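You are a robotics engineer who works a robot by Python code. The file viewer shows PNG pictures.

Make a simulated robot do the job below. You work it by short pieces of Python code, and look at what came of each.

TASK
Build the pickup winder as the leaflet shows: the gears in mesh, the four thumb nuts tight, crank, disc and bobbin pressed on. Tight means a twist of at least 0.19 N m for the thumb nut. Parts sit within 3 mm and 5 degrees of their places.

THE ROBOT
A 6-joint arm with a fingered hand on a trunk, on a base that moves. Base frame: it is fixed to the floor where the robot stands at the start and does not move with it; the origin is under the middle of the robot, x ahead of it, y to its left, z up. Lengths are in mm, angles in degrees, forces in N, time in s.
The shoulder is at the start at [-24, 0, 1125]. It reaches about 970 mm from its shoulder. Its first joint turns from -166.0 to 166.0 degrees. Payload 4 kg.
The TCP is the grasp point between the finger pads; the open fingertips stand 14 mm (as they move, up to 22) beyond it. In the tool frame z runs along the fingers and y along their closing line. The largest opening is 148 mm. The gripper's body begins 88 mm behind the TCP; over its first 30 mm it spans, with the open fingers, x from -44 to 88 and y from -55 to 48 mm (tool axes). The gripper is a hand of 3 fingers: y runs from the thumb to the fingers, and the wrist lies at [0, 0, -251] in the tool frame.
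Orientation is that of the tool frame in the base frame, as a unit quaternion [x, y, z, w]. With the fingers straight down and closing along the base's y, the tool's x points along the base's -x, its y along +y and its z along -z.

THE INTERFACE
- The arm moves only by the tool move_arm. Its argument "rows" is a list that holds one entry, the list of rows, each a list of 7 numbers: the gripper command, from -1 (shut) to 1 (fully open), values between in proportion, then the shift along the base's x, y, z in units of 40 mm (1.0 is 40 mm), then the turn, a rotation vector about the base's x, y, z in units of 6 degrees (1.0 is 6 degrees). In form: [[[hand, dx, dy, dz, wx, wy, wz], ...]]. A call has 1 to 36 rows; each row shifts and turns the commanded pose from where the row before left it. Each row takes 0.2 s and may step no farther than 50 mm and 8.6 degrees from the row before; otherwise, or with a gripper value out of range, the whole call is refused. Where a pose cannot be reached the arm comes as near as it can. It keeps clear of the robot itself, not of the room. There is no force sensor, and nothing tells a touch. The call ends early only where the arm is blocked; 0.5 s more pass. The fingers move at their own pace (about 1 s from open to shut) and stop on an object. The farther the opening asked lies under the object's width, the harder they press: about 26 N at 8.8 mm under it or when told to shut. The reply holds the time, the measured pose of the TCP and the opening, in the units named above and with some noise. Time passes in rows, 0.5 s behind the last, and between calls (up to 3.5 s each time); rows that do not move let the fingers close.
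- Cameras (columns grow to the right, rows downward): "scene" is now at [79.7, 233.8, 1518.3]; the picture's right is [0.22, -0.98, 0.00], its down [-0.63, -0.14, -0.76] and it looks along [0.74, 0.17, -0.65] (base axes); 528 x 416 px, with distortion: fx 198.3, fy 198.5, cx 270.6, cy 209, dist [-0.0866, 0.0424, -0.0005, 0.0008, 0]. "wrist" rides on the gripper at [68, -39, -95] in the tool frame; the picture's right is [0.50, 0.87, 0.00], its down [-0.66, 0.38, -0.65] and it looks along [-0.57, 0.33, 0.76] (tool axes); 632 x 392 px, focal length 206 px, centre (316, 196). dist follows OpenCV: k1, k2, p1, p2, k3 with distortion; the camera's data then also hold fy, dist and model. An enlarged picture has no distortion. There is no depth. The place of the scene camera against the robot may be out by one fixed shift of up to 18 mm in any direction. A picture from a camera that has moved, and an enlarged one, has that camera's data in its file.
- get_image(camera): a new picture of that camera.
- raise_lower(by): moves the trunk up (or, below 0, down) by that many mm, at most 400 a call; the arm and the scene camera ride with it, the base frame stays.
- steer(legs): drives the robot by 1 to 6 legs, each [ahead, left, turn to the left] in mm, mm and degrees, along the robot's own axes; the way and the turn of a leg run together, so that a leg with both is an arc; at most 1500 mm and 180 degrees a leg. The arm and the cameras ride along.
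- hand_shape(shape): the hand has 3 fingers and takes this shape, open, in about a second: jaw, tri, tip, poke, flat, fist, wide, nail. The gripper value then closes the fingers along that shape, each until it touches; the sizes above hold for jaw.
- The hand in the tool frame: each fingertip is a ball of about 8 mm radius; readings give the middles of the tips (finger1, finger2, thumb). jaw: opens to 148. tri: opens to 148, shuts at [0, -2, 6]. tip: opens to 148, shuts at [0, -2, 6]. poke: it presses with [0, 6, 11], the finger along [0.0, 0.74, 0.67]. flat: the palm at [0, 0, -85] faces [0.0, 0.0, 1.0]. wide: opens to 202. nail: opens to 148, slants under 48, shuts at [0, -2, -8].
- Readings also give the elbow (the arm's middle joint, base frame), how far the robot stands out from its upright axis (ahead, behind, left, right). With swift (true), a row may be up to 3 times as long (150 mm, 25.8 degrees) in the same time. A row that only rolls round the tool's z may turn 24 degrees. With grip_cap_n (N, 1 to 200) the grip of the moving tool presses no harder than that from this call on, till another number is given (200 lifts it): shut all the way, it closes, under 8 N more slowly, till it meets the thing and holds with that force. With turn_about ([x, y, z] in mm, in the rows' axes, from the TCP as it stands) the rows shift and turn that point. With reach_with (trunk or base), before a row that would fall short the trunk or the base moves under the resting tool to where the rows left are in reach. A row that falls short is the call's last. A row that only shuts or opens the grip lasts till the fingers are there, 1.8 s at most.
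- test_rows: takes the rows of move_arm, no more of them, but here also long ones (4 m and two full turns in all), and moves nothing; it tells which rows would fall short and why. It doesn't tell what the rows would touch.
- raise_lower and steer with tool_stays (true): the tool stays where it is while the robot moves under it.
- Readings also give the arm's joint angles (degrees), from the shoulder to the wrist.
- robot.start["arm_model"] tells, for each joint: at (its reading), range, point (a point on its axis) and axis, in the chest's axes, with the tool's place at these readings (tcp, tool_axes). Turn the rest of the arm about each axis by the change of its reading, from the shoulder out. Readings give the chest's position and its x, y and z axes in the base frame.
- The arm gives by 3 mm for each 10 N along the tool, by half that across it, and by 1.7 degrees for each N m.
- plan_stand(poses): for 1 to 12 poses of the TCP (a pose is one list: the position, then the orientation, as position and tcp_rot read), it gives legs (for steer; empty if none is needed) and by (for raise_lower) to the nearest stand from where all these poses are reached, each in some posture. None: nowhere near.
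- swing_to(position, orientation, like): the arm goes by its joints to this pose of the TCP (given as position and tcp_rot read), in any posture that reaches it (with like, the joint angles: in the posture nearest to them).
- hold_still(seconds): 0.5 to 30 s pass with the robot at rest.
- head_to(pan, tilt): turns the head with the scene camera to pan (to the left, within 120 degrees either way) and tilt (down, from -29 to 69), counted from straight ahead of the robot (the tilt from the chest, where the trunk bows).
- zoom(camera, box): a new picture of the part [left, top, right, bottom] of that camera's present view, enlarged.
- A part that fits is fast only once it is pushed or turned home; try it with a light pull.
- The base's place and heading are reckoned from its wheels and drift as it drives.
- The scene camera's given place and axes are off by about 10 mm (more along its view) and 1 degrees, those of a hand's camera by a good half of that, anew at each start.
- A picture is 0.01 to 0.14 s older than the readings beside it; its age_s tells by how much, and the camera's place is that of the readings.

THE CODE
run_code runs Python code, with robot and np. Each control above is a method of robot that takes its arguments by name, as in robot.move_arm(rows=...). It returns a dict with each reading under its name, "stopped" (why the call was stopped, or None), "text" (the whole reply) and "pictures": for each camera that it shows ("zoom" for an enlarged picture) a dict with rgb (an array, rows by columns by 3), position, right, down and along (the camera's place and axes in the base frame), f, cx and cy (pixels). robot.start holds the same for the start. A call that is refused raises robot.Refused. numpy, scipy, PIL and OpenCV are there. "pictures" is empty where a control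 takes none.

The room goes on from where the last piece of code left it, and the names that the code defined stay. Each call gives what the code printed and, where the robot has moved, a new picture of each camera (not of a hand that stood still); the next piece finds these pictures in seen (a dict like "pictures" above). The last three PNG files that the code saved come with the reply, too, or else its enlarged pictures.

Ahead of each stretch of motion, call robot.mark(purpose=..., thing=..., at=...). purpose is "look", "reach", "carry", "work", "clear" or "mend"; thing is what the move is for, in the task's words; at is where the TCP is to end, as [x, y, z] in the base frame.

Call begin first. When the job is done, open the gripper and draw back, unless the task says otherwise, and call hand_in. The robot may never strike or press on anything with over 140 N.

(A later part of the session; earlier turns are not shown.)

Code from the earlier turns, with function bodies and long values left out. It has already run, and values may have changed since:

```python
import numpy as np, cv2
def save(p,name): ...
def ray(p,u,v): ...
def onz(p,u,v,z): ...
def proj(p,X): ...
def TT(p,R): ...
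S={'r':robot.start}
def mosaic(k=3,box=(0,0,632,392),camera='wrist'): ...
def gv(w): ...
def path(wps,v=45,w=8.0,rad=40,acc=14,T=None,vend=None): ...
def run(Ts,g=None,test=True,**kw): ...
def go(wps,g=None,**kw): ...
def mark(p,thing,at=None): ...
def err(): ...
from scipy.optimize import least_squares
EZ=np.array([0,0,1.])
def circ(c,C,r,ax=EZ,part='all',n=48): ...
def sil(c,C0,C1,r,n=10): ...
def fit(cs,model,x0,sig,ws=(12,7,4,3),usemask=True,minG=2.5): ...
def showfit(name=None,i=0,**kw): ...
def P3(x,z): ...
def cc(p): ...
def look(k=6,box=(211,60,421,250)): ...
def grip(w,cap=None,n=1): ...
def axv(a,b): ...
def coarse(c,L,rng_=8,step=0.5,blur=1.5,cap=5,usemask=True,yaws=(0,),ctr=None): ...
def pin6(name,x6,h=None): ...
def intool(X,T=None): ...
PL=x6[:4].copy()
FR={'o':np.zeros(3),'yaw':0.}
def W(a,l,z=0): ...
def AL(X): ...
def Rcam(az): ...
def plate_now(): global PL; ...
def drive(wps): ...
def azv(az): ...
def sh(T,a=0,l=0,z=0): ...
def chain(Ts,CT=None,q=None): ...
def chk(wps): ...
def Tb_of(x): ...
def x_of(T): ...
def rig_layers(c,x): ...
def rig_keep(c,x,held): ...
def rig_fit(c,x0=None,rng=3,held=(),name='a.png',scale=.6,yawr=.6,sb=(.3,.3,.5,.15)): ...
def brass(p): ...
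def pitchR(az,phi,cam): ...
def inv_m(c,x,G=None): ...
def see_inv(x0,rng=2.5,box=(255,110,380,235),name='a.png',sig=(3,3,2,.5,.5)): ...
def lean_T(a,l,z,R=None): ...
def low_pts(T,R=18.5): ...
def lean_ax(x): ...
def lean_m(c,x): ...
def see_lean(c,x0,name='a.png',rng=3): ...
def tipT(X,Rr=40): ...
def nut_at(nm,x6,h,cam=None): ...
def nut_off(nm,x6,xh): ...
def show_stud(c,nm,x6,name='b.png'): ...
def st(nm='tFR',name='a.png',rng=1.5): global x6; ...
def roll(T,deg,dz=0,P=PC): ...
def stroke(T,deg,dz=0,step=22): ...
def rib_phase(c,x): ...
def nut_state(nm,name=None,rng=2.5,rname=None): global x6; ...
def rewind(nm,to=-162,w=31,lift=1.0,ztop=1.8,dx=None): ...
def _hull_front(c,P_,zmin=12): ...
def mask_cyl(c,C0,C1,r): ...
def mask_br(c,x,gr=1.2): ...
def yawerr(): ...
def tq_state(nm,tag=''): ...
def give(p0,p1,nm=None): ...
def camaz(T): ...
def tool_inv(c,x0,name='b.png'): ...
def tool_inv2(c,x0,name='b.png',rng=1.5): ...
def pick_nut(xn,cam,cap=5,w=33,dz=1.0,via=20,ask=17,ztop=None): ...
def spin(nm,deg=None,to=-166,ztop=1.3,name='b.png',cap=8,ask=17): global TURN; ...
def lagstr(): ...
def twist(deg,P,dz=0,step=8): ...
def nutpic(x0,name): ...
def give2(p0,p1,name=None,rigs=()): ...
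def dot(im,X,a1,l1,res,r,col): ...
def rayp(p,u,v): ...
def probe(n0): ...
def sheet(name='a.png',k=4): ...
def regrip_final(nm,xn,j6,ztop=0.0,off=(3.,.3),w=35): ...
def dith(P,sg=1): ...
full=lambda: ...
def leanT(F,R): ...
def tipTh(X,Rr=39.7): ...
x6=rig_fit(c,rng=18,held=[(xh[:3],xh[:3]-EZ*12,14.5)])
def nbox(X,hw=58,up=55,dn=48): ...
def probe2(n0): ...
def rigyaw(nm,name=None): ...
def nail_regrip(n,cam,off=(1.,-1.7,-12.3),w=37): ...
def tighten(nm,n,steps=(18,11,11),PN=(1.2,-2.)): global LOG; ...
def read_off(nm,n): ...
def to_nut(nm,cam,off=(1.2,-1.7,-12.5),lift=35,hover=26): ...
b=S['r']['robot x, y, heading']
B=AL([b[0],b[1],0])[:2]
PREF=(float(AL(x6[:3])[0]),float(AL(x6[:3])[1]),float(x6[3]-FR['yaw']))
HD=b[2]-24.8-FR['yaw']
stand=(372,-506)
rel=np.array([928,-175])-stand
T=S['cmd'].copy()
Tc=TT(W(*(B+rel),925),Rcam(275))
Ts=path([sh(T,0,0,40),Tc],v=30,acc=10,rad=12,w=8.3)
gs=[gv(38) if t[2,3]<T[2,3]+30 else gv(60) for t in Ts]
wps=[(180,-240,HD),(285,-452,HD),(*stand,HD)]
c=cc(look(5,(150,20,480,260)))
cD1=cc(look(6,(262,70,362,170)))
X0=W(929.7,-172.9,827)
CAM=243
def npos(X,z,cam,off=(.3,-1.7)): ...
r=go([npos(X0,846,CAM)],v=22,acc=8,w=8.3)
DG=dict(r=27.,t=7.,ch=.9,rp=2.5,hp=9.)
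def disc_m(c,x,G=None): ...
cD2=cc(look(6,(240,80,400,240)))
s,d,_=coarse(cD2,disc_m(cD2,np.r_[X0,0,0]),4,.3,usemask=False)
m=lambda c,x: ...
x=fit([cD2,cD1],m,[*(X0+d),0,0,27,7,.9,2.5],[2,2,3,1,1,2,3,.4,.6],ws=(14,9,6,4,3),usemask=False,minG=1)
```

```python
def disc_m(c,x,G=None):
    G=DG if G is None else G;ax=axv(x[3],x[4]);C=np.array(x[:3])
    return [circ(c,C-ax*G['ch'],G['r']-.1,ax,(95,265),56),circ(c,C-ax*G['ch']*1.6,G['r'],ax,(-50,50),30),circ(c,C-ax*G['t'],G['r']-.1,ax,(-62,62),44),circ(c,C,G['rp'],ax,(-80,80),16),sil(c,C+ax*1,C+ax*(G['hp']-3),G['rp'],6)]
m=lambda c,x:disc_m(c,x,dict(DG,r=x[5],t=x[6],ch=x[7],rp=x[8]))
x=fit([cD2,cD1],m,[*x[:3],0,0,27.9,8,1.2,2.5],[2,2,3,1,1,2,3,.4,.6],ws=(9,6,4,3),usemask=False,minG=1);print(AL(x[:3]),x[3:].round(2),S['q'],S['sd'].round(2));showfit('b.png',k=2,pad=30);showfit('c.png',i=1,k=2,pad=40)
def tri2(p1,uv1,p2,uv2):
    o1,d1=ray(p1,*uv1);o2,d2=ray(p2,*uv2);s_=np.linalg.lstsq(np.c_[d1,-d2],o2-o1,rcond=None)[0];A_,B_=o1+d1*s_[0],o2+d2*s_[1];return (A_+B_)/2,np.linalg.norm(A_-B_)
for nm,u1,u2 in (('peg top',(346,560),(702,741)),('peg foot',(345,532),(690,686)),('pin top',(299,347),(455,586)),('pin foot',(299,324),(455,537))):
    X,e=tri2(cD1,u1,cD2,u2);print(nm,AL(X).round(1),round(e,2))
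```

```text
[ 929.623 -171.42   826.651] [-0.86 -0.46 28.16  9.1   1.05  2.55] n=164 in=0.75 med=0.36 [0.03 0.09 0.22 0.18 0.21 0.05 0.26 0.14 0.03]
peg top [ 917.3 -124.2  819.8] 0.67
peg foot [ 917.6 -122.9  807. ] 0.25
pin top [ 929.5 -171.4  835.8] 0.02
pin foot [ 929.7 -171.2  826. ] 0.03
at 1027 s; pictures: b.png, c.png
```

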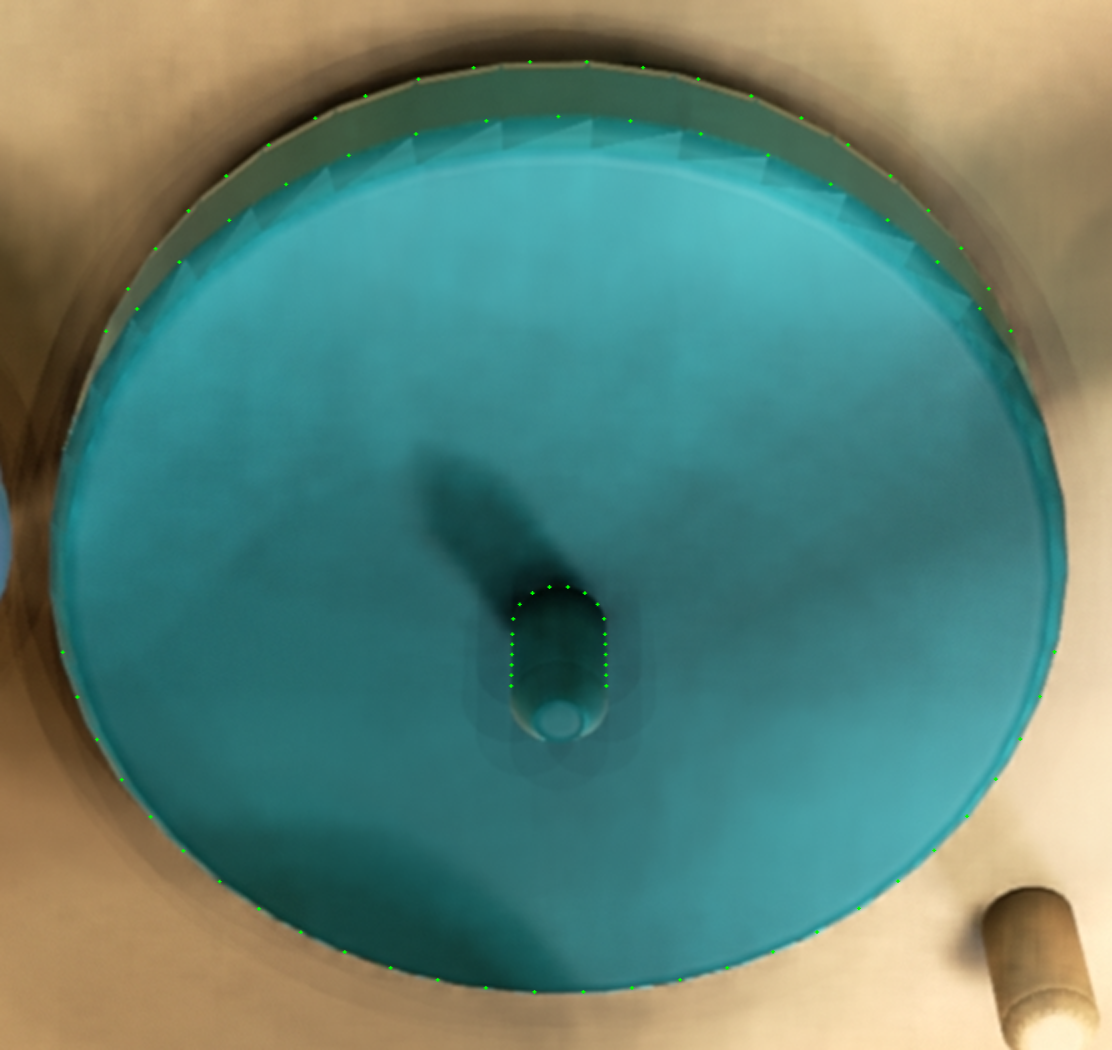

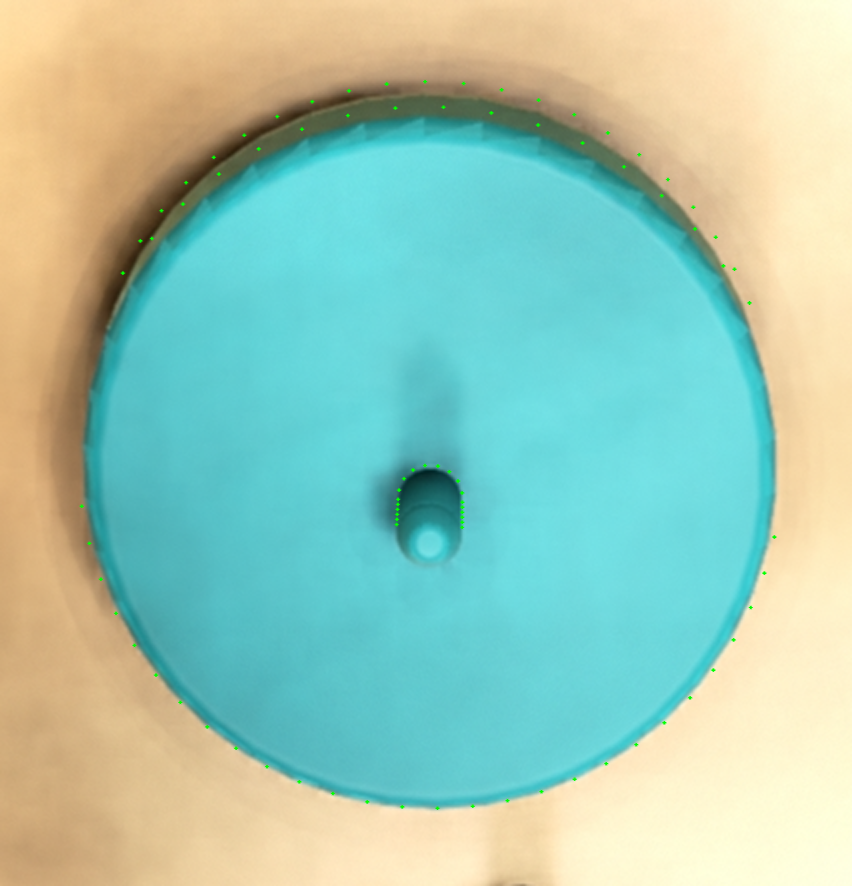

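```python
def m(c,x):
    xx=np.array(x[:5],float)
    if c is cD1: xx[:2]+=x[9:11]
    return disc_m(c,xx,dict(DG,r=x[5],t=x[6],ch=x[7],rp=x[8]))
C2=cD2['position'];x0=np.r_[C2+(x[:3]-C2)*27.2/28.16,0,0,27.2,8.8,1.05,2.48,0,0]
o1=onz(cD1,299,324,x0[2]);x0[9:11]=(o1-x0[:3])[:2];print(x0[9:11])
x=fit([cD2,cD1],m,x0,[3,3,5,1,1,2,3,.4,.6,3,3],ws=(9,6,4,3),usemask=False,minG=1);print(AL(x[:3]),x[3:].round(2),S['q'],S['sd'].round(2));showfit('c.png',i=1,k=2,pad=40)
```

```text
[0.691 1.379]
[ 928.247 -173.914  830.918] [-0.9  -0.43 27.13  8.62  0.93  2.48  0.49  1.71] n=169 in=0.95 med=0.19 [0.04 0.23 0.37 0.16 0.18 0.07 0.22 0.11 0.03 0.07 0.11]
at 1027 s; pictures: c.png
```

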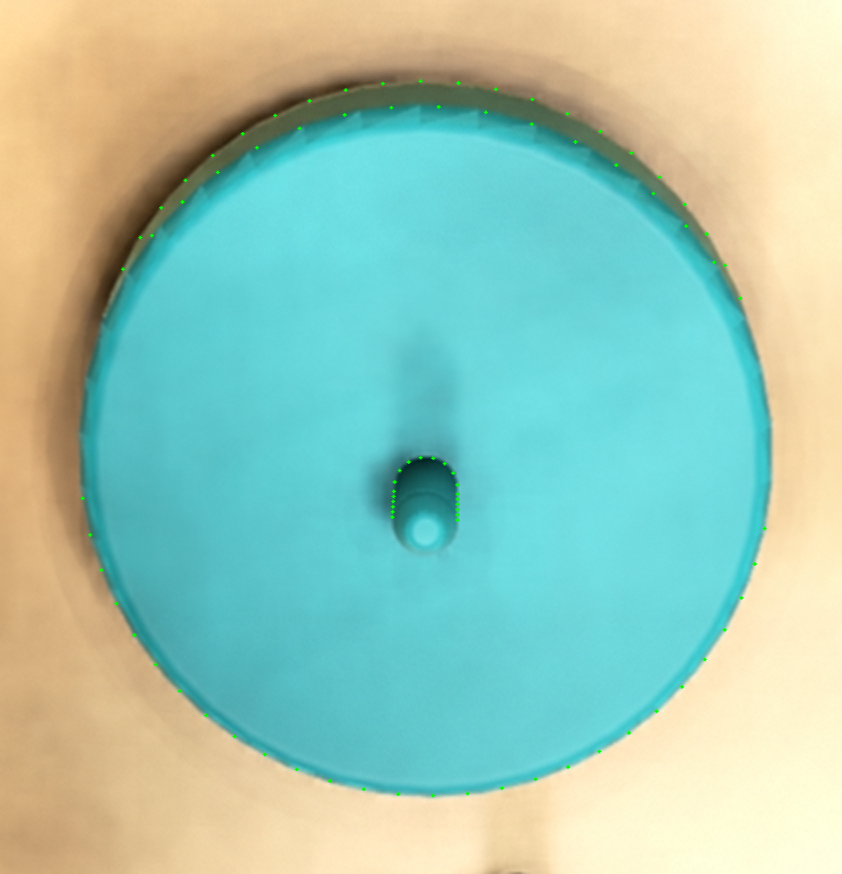

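```python
DG=dict(r=27.1,t=8.6,ch=.93,rp=2.48,hp=9.5);xd=x[:5].copy()
c1_=dict(cD1);c1_['position']=cD1['position']-np.r_[x[9:11],0]
for nm,u1,u2 in (('peg top',(346,560),(702,741)),('peg foot',(345,532),(690,686)),('pin top',(299,347),(455,586)),('pin foot',(299,324),(455,537))):
    X,e=tri2(c1_,u1,cD2,u2);print(nm,AL(X).round(1),round(e,2))
def see_disc(x0,rng=2.5,name='a.png',sig=(2,2,2,1,1),usemask=False,c=None):
    x0=np.array(x0,float);c=cc(look(6,nbox(x0[:3],78,78,62))) if c is None else c;best=None
    for dz in (-1.5,0,1.5):
        xx=x0+[0,0,dz,0,0];s,d,_=coarse(c,disc_m(c,xx),rng,.25,blur=1.3,usemask=usemask)
        if best is None or s>best[0]:best=(s,xx+np.r_[d,0,0])
    x=fit(c,disc_m,best[1],sig,ws=(7,5,4,3),minG=1,usemask=usemask);print('disc top',AL(x[:3]).round(2),x[3:].round(1),S['q'],'in tool',intool(x[:3]).round(2))
    if name:showfit(name,k=1,pad=70)
    return x
Tg=npos(xd[:3],xd[2]-10.6,CAM);mark('reach','disc',Tg[:3,3])
Ts=path([sh(Tg,0,0,14),Tg],v=9,acc=4,rad=4);print(len(Ts))
r=run(Ts,gv(56.5),grip_cap_n=12);print(r['width'],r['fingertips']);xd=see_disc(xd)
```

```text
peg top [ 916.3 -128.2  824.2] 0.32
peg foot [ 916.6 -127.1  812.1] 0.04
pin top [ 928.  -174.2  840.1] 0.22
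pin foot [ 928.3 -174.   830.7] 0.23
5
56.3 [[32.7, 19.7, -3.2], [-32.6, 17.9, -3.0], [-0.2, -37.0, -3.4]]
disc top [ 927.9  -172.87  831.26] [-0.9 -0.8] n=85 in=0.87 med=0.40 in tool [  0.02  -0.63 -10.94]
at 1028 s; pictures: scene, wrist, a.png
```

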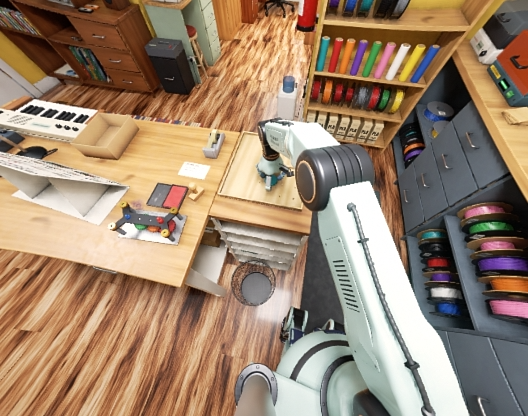

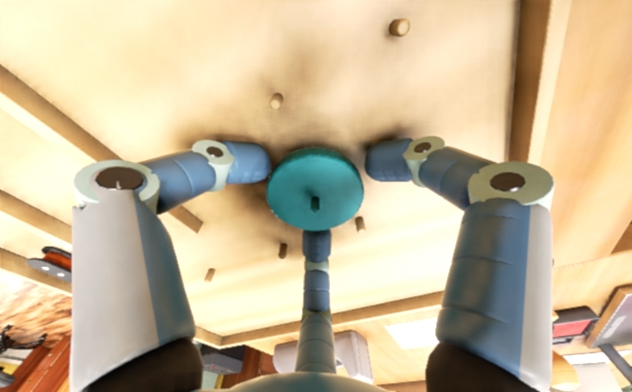

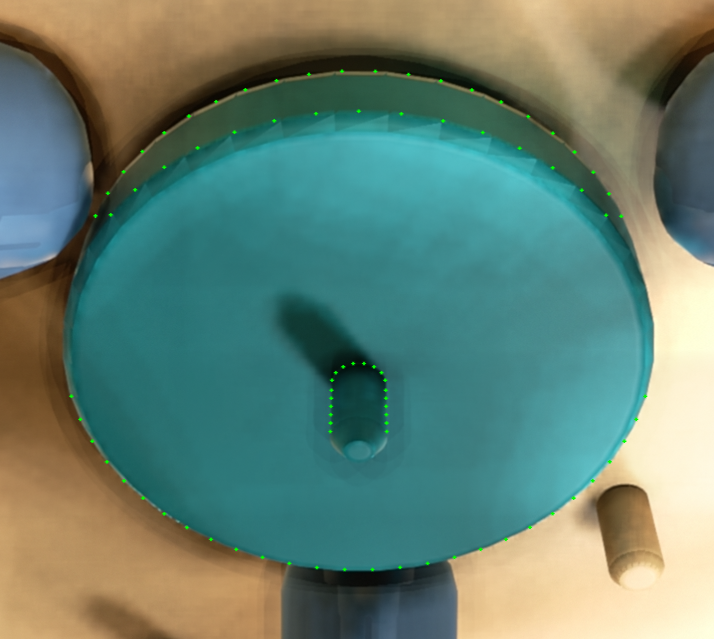

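```python
r=grip(None,10);xd=see_disc(xd,name=None)
mark('carry','disc',W(629,278,900))
r=run([sh(Tg,0,0,4),sh(Tg,0,0,12),sh(Tg,0,0,20)]);print(r['width'],r['fingertips'])
xd=see_disc(xd+[0,0,20,0,0],sig=(2,2,2,3,3))
```

```text
w 47.2 [[27.0, 14.9, -8.0], [-26.7, 15.0, -6.4], [0.4, -33.7, -4.0]] t 1029.2
disc top [ 928.41 -173.5   832.91] [ 1.2 -1.4] n=84 in=0.74 med=0.48 in tool [ -0.06  -1.44 -12.59]
46.9 [[26.8, 15.2, -8.3], [-26.7, 15.0, -6.4], [-0.1, -33.1, -4.1]]
disc top [ 928.43 -173.    852.83] [ 0.6 -1.2] n=85 in=0.80 med=0.45 in tool [ -0.36  -1.03 -12.51]
at 1030 s; pictures: scene, wrist, a.png
```

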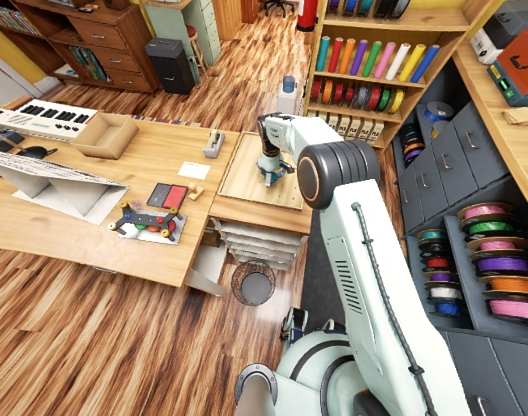

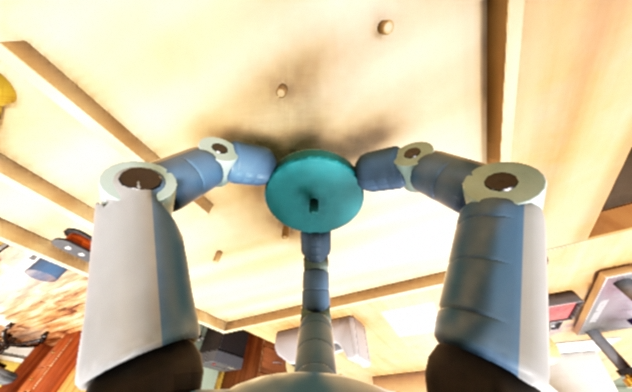

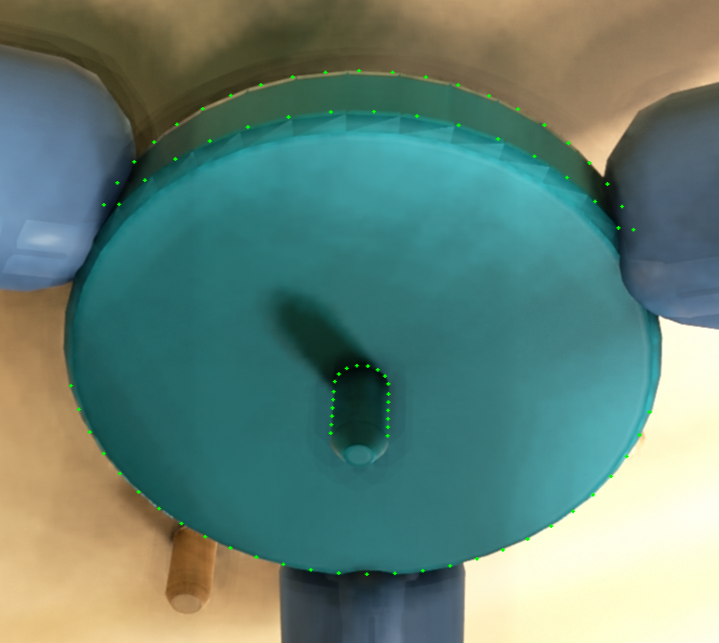

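```python
DT=intool(xd[:3]);b=S['r']['robot x, y, heading'];B=AL([b[0],b[1],0])[:2];HD=b[2]-24.8-FR['yaw']
stand=np.array([184,-162]);tg=AL(pin6('s4',np.r_[PL,0,0],0))[:2];rel=tg-stand+[6,-8];print(tg,rel)
T=S['cmd'].copy();Tc=TT(W(*(B+rel),928),Rcam(272))
Ts=path([sh(T,-15,15,62),Tc],v=24,acc=5,rad=40,w=5);print(len(Ts),chain(Ts)[-1].round(0),[AL(t[:3,3]).round(0).tolist() for t in Ts[::2]])
r=run(Ts);print(r['width'],r['fingertips']);xd=see_disc(np.r_[(S['cmd']@np.r_[DT,1])[:3],0,0],sig=(2,2,2,3,3),name='b.png');assert np.linalg.norm(intool(xd[:3])-DT)<1.5
wps=[(283,-452,HD),(174,-240,HD),(*stand,HD)];print(chk(wps))
r=drive(wps);print(r['width'],r['fingertips']);xd=see_disc(np.r_[(S['cmd']@np.r_[DT,1])[:3],0,0],sig=(2,2,2,3,3),name='b.png')
c=cc(look(5,(100,0,540,300)));x6=rig_fit(c,rng=18,held=[(xd[:3]+EZ,xd[:3]-EZ*10,28.5)])
```

```text
[629.465 276.478] [451.465 430.478]
13 [ -50.   48.   67.   -7.   61. -106.    0.] [[926.0, -171.0, 845.0], [921.0, -166.0, 868.0], [905.0, -150.0, 900.0], [880.0, -127.0, 911.0], [851.0, -100.0, 920.0], [830.0, -80.0, 926.0], [821.0, -72.0, 928.0]]
0.1 [[7.7, 4.1, -6.1], [-7.1, 4.6, -5.7], [-0.3, -7.8, -7.2]]
disc top [820.3  -70.22 940.61] [-0.3 -0.7] n=39 in=0.77 med=0.48 in tool [ -1.44   1.39 -12.61]
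Traceback (most recent call last):
  File "code451", line 5, in <module>
    r=run(Ts);print(r['width'],r['fingertips']);xd=see_disc(np.r_[(S['cmd']@np.r_[DT,1])[:3],0,0],sig=(2,2,2,3,3),name='b.png');assert np.linalg.norm(intool(xd[:3])-DT)<1.5
                                                                                                                                       ^^^^^^^^^^^^^^^^^^^^^^^^^^^^^^^^^^^^^
AssertionError
at 1033 s; pictures: scene, wrist, b.png
```

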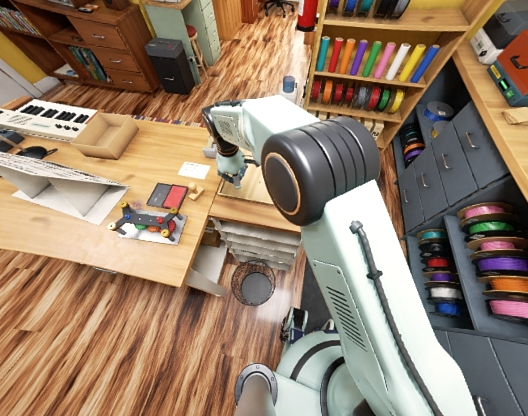

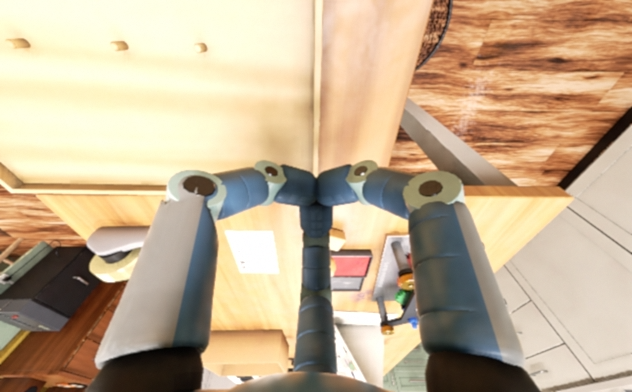

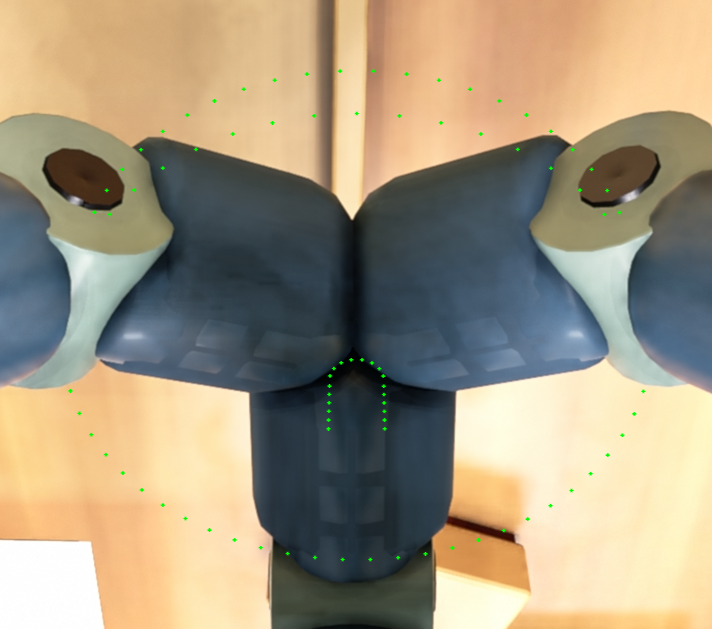

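```python
ps=mosaic(3,(0,0,528,416),'scene');save(ps,'a.png')
pw=mosaic(3);save(pw,'b.png')
def teal(p):
    h=cv2.cvtColor(np.asarray(p['rgb']).astype(np.uint8),cv2.COLOR_RGB2HSV);m=((h[...,0]>80)&(h[...,0]<98)&(h[...,1]>110)&(h[...,2]>60)).astype(np.uint8);n_,l_,st_,ce=cv2.connectedComponentsWithStats(m);return [(ce[i].round(0).tolist(),int(st_[i,4])) for i in range(1,n_) if st_[i,4]>25]
print(teal(ps),teal(pw))
```

```text
[([1107.0, 2.0], 78), ([975.0, 146.0], 2085), ([1249.0, 392.0], 98), ([1312.0, 709.0], 818)] []
at 1033 s; pictures: a.png, b.png
```

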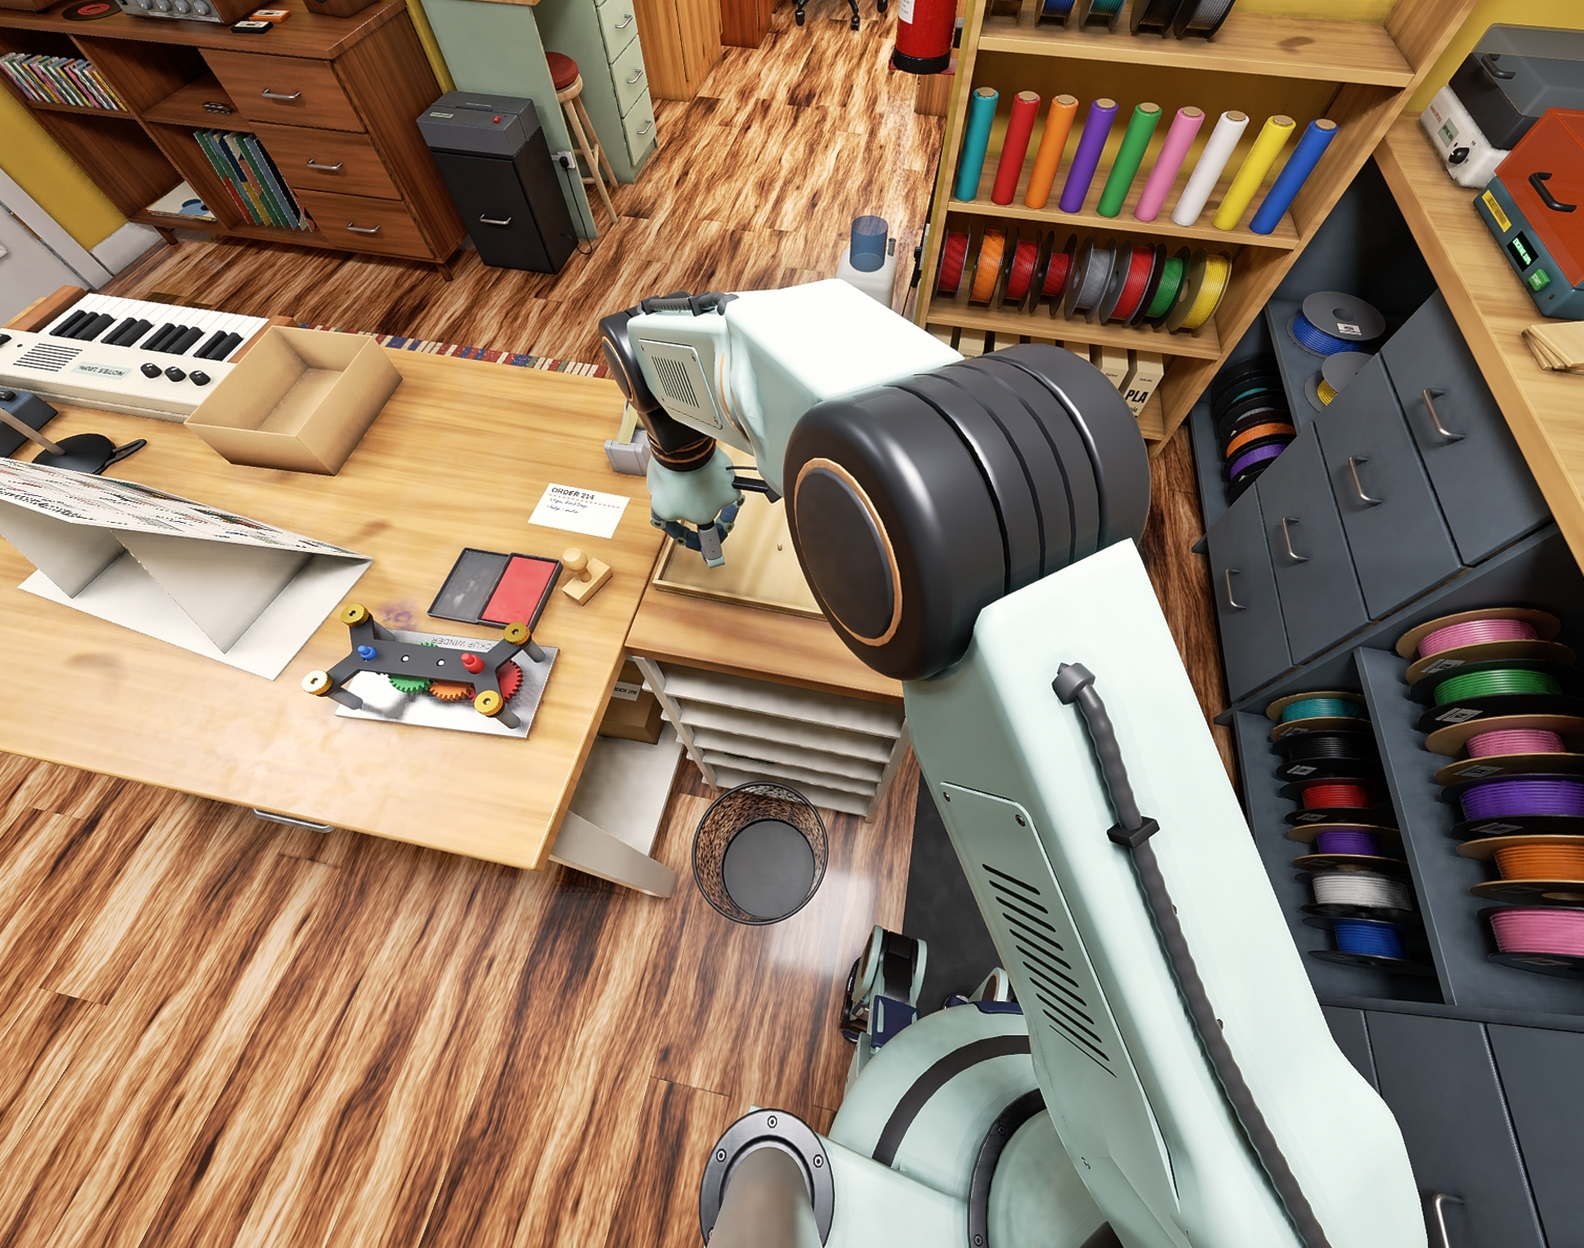

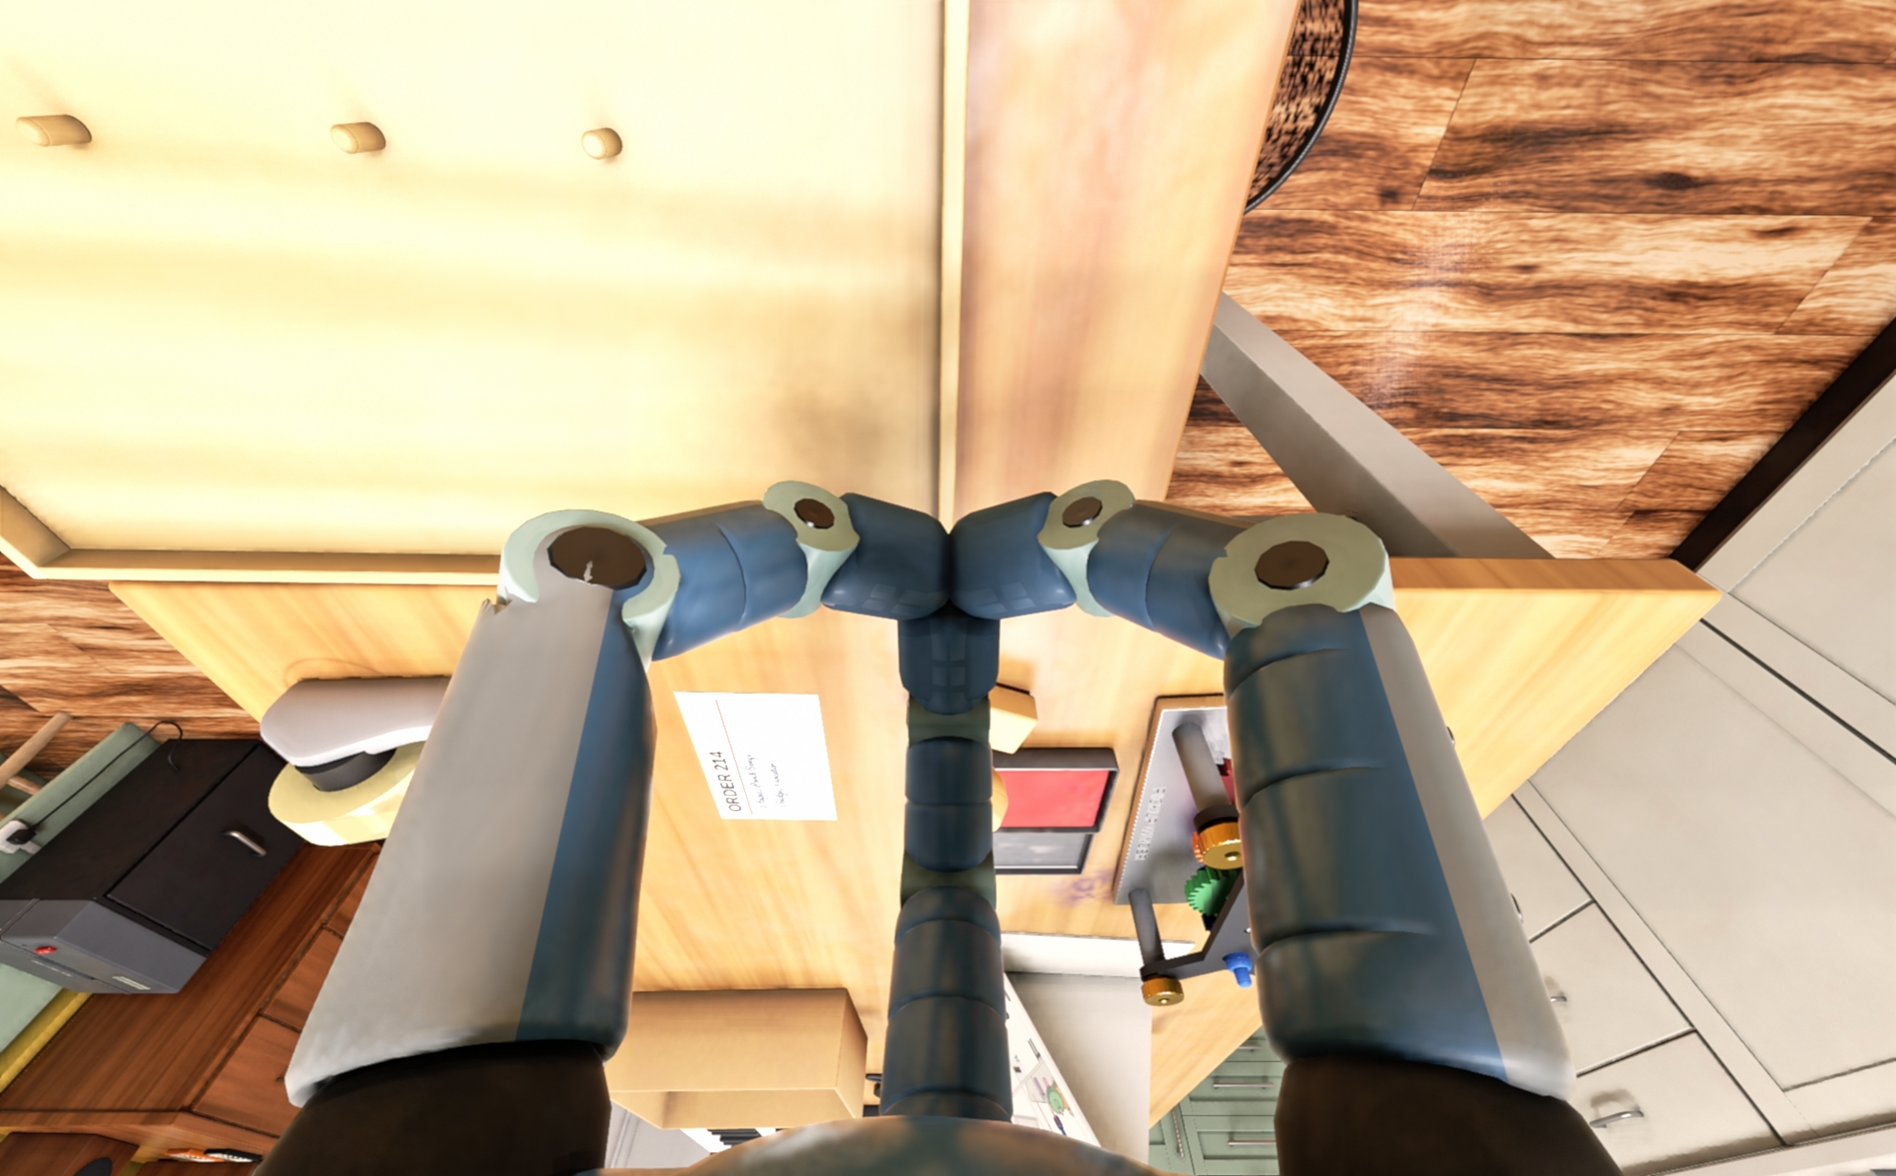

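```python
Tb=TT(W(920,-190,925),Rcam(265));mark('mend','disc',Tb[:3,3])
r=go([Tb],g=gv(60),v=30,acc=9)
pw=mosaic(3);save(pw,'b.png');ps=mosaic(4,(190,110,400,330),'scene');save(ps,'a.png');print(teal(pw),teal(ps))
```

```text
[([895.0, 153.0], 38891)] [([394.0, 296.0], 1422)]
at 1035 s; pictures: scene, wrist, b.png, a.png
```

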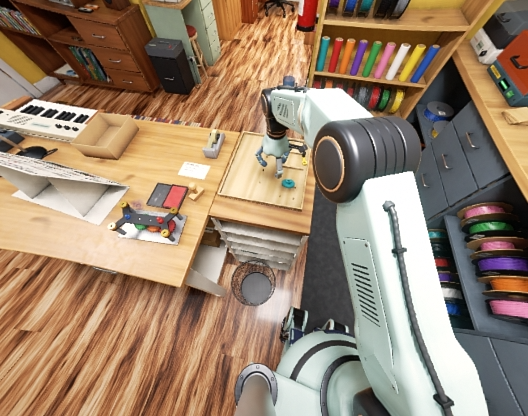

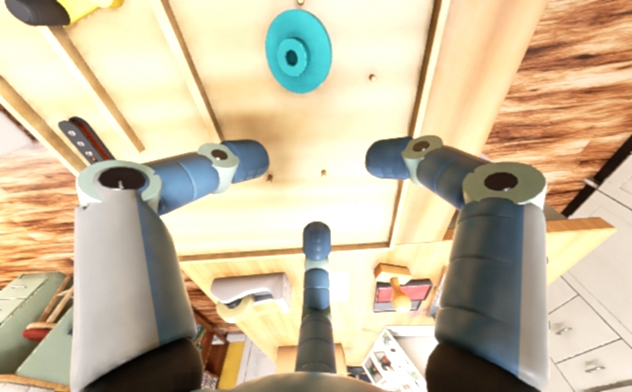

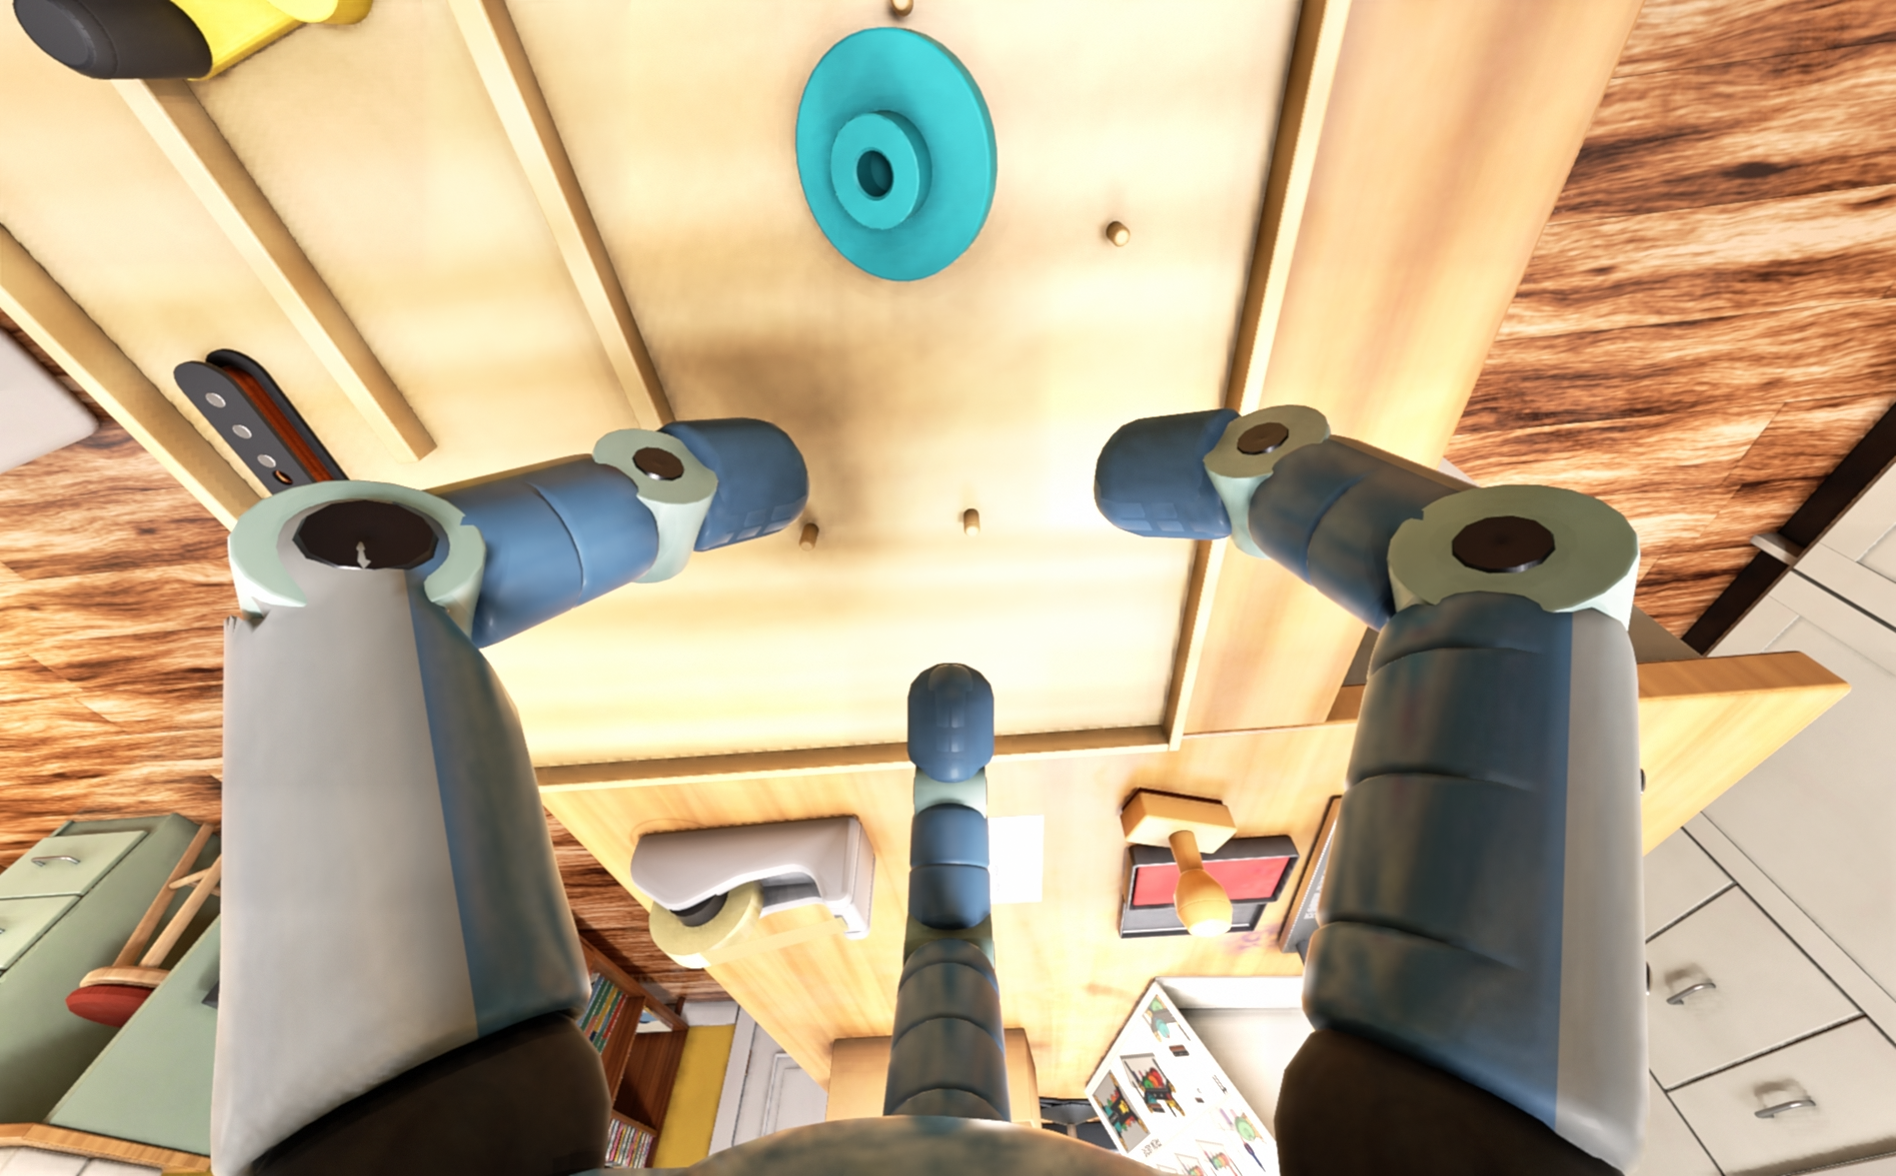

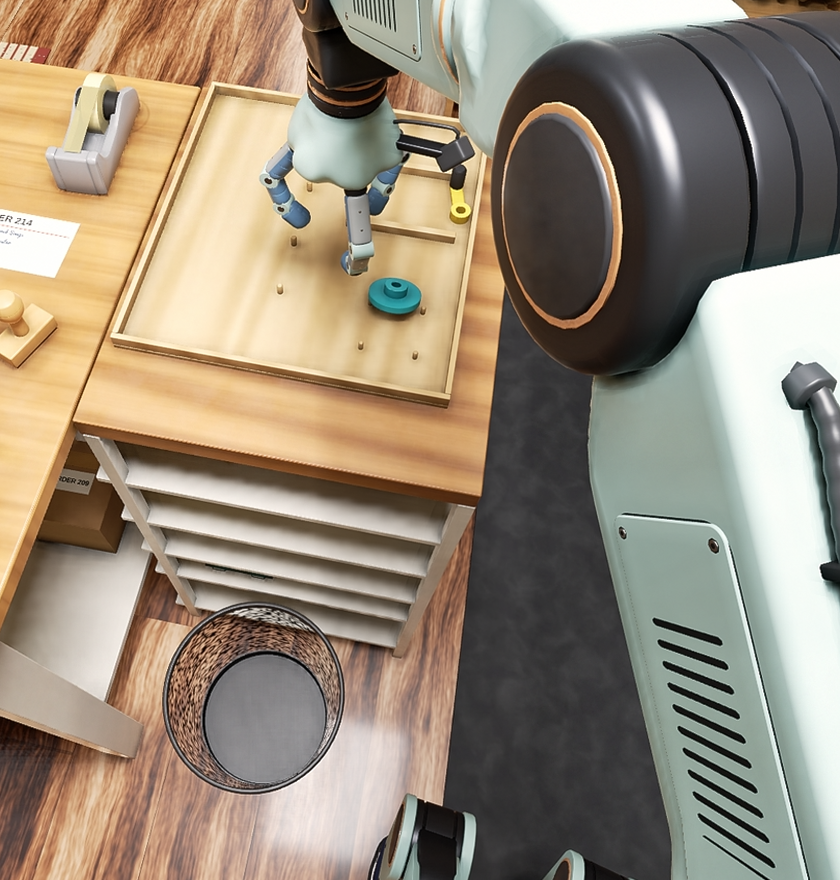

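```python
cI=cc(look(6,(240,0,390,110)));save(cI,'a.png')
def axa(th,az): return np.sin(np.radians(th))*azv(az)+np.cos(np.radians(th))*EZ
DG.update(rh=11.,hh=9.5,rb=4.6)
def dinv_m(c,x,G=None):
    G=DG if G is None else G;ax=axa(x[3],x[4]);C=np.array(x[:3]);H=C+ax*G['hh']   # C: centre of the hub-side face
    return [circ(c,C-ax*.3,G['r']-.15,ax,(95,265),56),circ(c,C,G['r']-.5,ax,(-60,60),30),circ(c,C-ax*(G['t']-1),G['r'],ax,(-62,62),40),circ(c,H,G['rh']-.2,ax,'all',36),circ(c,C,G['rh'],ax,(-60,60),20),circ(c,H,G['rb'],ax,'all',24)]
X0=onz(cI,(299-240)*6,51*6,830);print(AL(X0))
best=None
for th in (15,21,27):
  for az in (-30,-10,10,30):
    for z in (826,830,834):
        X=onz(cI,(298.5-240)*6,51*6,z);xx=np.r_[X,th,az];s,d,_=coarse(cI,dinv_m(cI,xx),2,.5,blur=2.5,usemask=False)
        if best is None or s>best[0]:best=(s,xx+np.r_[d,0,0])
print(best)
m=lambda c,x:dinv_m(c,x,dict(DG,rh=x[5],hh=x[6],rb=x[7]))
x=fit(cI,m,[*best[1],11,9.5,4.6],[3,3,5,6,20,1.5,2,.6],ws=(14,9,6,4,3),usemask=False,minG=1);print(AL(x[:3]),x[3:].round(2),S['q'],S['sd'].round(2));showfit('b.png',k=2,pad=40)
```

```text
[ 929.106 -248.461  830.   ]
(np.float64(1.7606987167111228), array([869.813, 224.725, 830.   ,  15.   , -30.   ]))
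[ 930.31  -245.878  829.707] [  7.88 -25.66  11.53   8.53   4.1 ] n=99 in=0.59 med=0.73 [0.05 0.04 0.37 0.65 3.73 0.08 0.79 0.1 ]
at 1035 s; pictures: a.png, b.png
```

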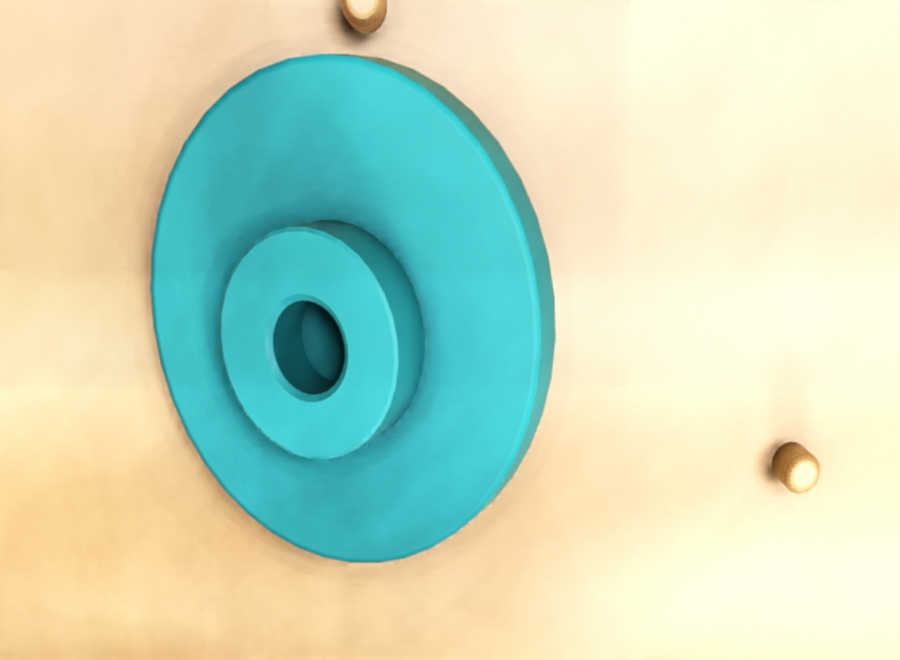

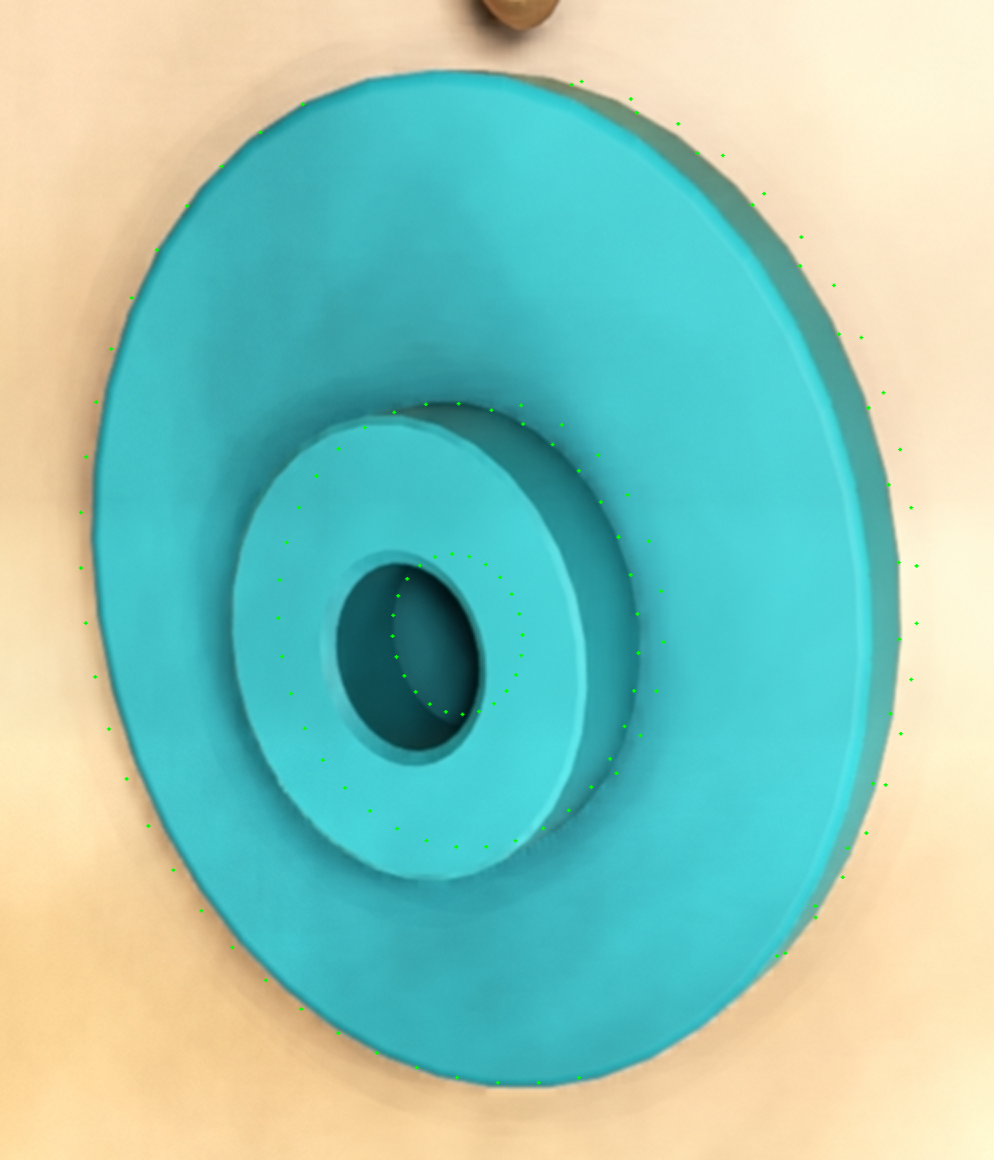

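```python
def pfit(c,groups,mfun,x0,sig):
    x0=np.array(x0,float)
    def f(x):
        Cs=mfun(x);out=[]
        for pts,(C,r_,ax) in zip(groups,Cs):
            uv=proj(c,circ(c,C,r_,ax,'all',720)[0]);out+=[np.linalg.norm(uv-p,axis=1).min() for p in np.array(pts,float)]
        return np.r_[out,(x-x0)/np.array(sig)]
    o=least_squares(f,x0,diff_step=None,x_scale=1.,method='trf',jac='3-point');print('rms',np.sqrt(np.mean(o.fun**2)).round(2));return o.x
G1=[(152,275),(335,55),(538,320),(365,562),(200,120),(470,125),(510,470),(200,455)];G2=[(221,330),(305,227),(398,355),(318,459),(372,265),(245,415)];G3=[(266,345),(305,295),(348,352),(313,401)];G4=[(425,340),(395,258),(408,408)];G5=[(554,320),(520,175),(535,440)]
def mf(x):
    ax=axa(x[3],x[4]);C=np.array(x[:3]);return [(C,27.,ax),(C+ax*x[6],x[5],ax),(C+ax*x[6],x[7],ax),(C,x[5],ax),(C-ax*x[8],27.1,ax)]
x=pfit(cI,[G1,G2,G3,G4,G5],mf,[*x[:3],20,0,11.5,9,5,8],[5,5,8,10,40,2,4,1,3]);print(AL(x[:3]),x[3:].round(2))
m=lambda c,x:dinv_m(c,x,dict(DG,rh=x[5],hh=x[6],rb=x[7],t=x[8]))
x=fit(cI,m,[*x[:7],4.6,x[8]+1],[1,1,3,3,10,1.5,2,.6,1],ws=(5,4,3),usemask=False,minG=1);print(AL(x[:3]),x[3:].round(2),S['q'],S['sd'].round(2));showfit('b.png',k=2,pad=40)
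print('pegs',[AL(onz(cI,u,v,812.5)).round(0) for u,v in ((366,18),(790,460))])
```

```text
rms 1.42
[ 931.505 -245.43   830.042] [18.72 -2.   11.98  9.64  5.49  6.44]
[ 931.328 -245.542  830.57 ] [17.17 -2.54 11.91 10.3   4.77  6.04] n=133 in=0.79 med=0.35 [0.03 0.05 0.33 0.33 0.56 0.04 0.2  0.03 0.25]
pegs [array([ 925., -276.,  812.]), array([ 869., -222.,  812.])]
at 1035 s; pictures: b.png
```

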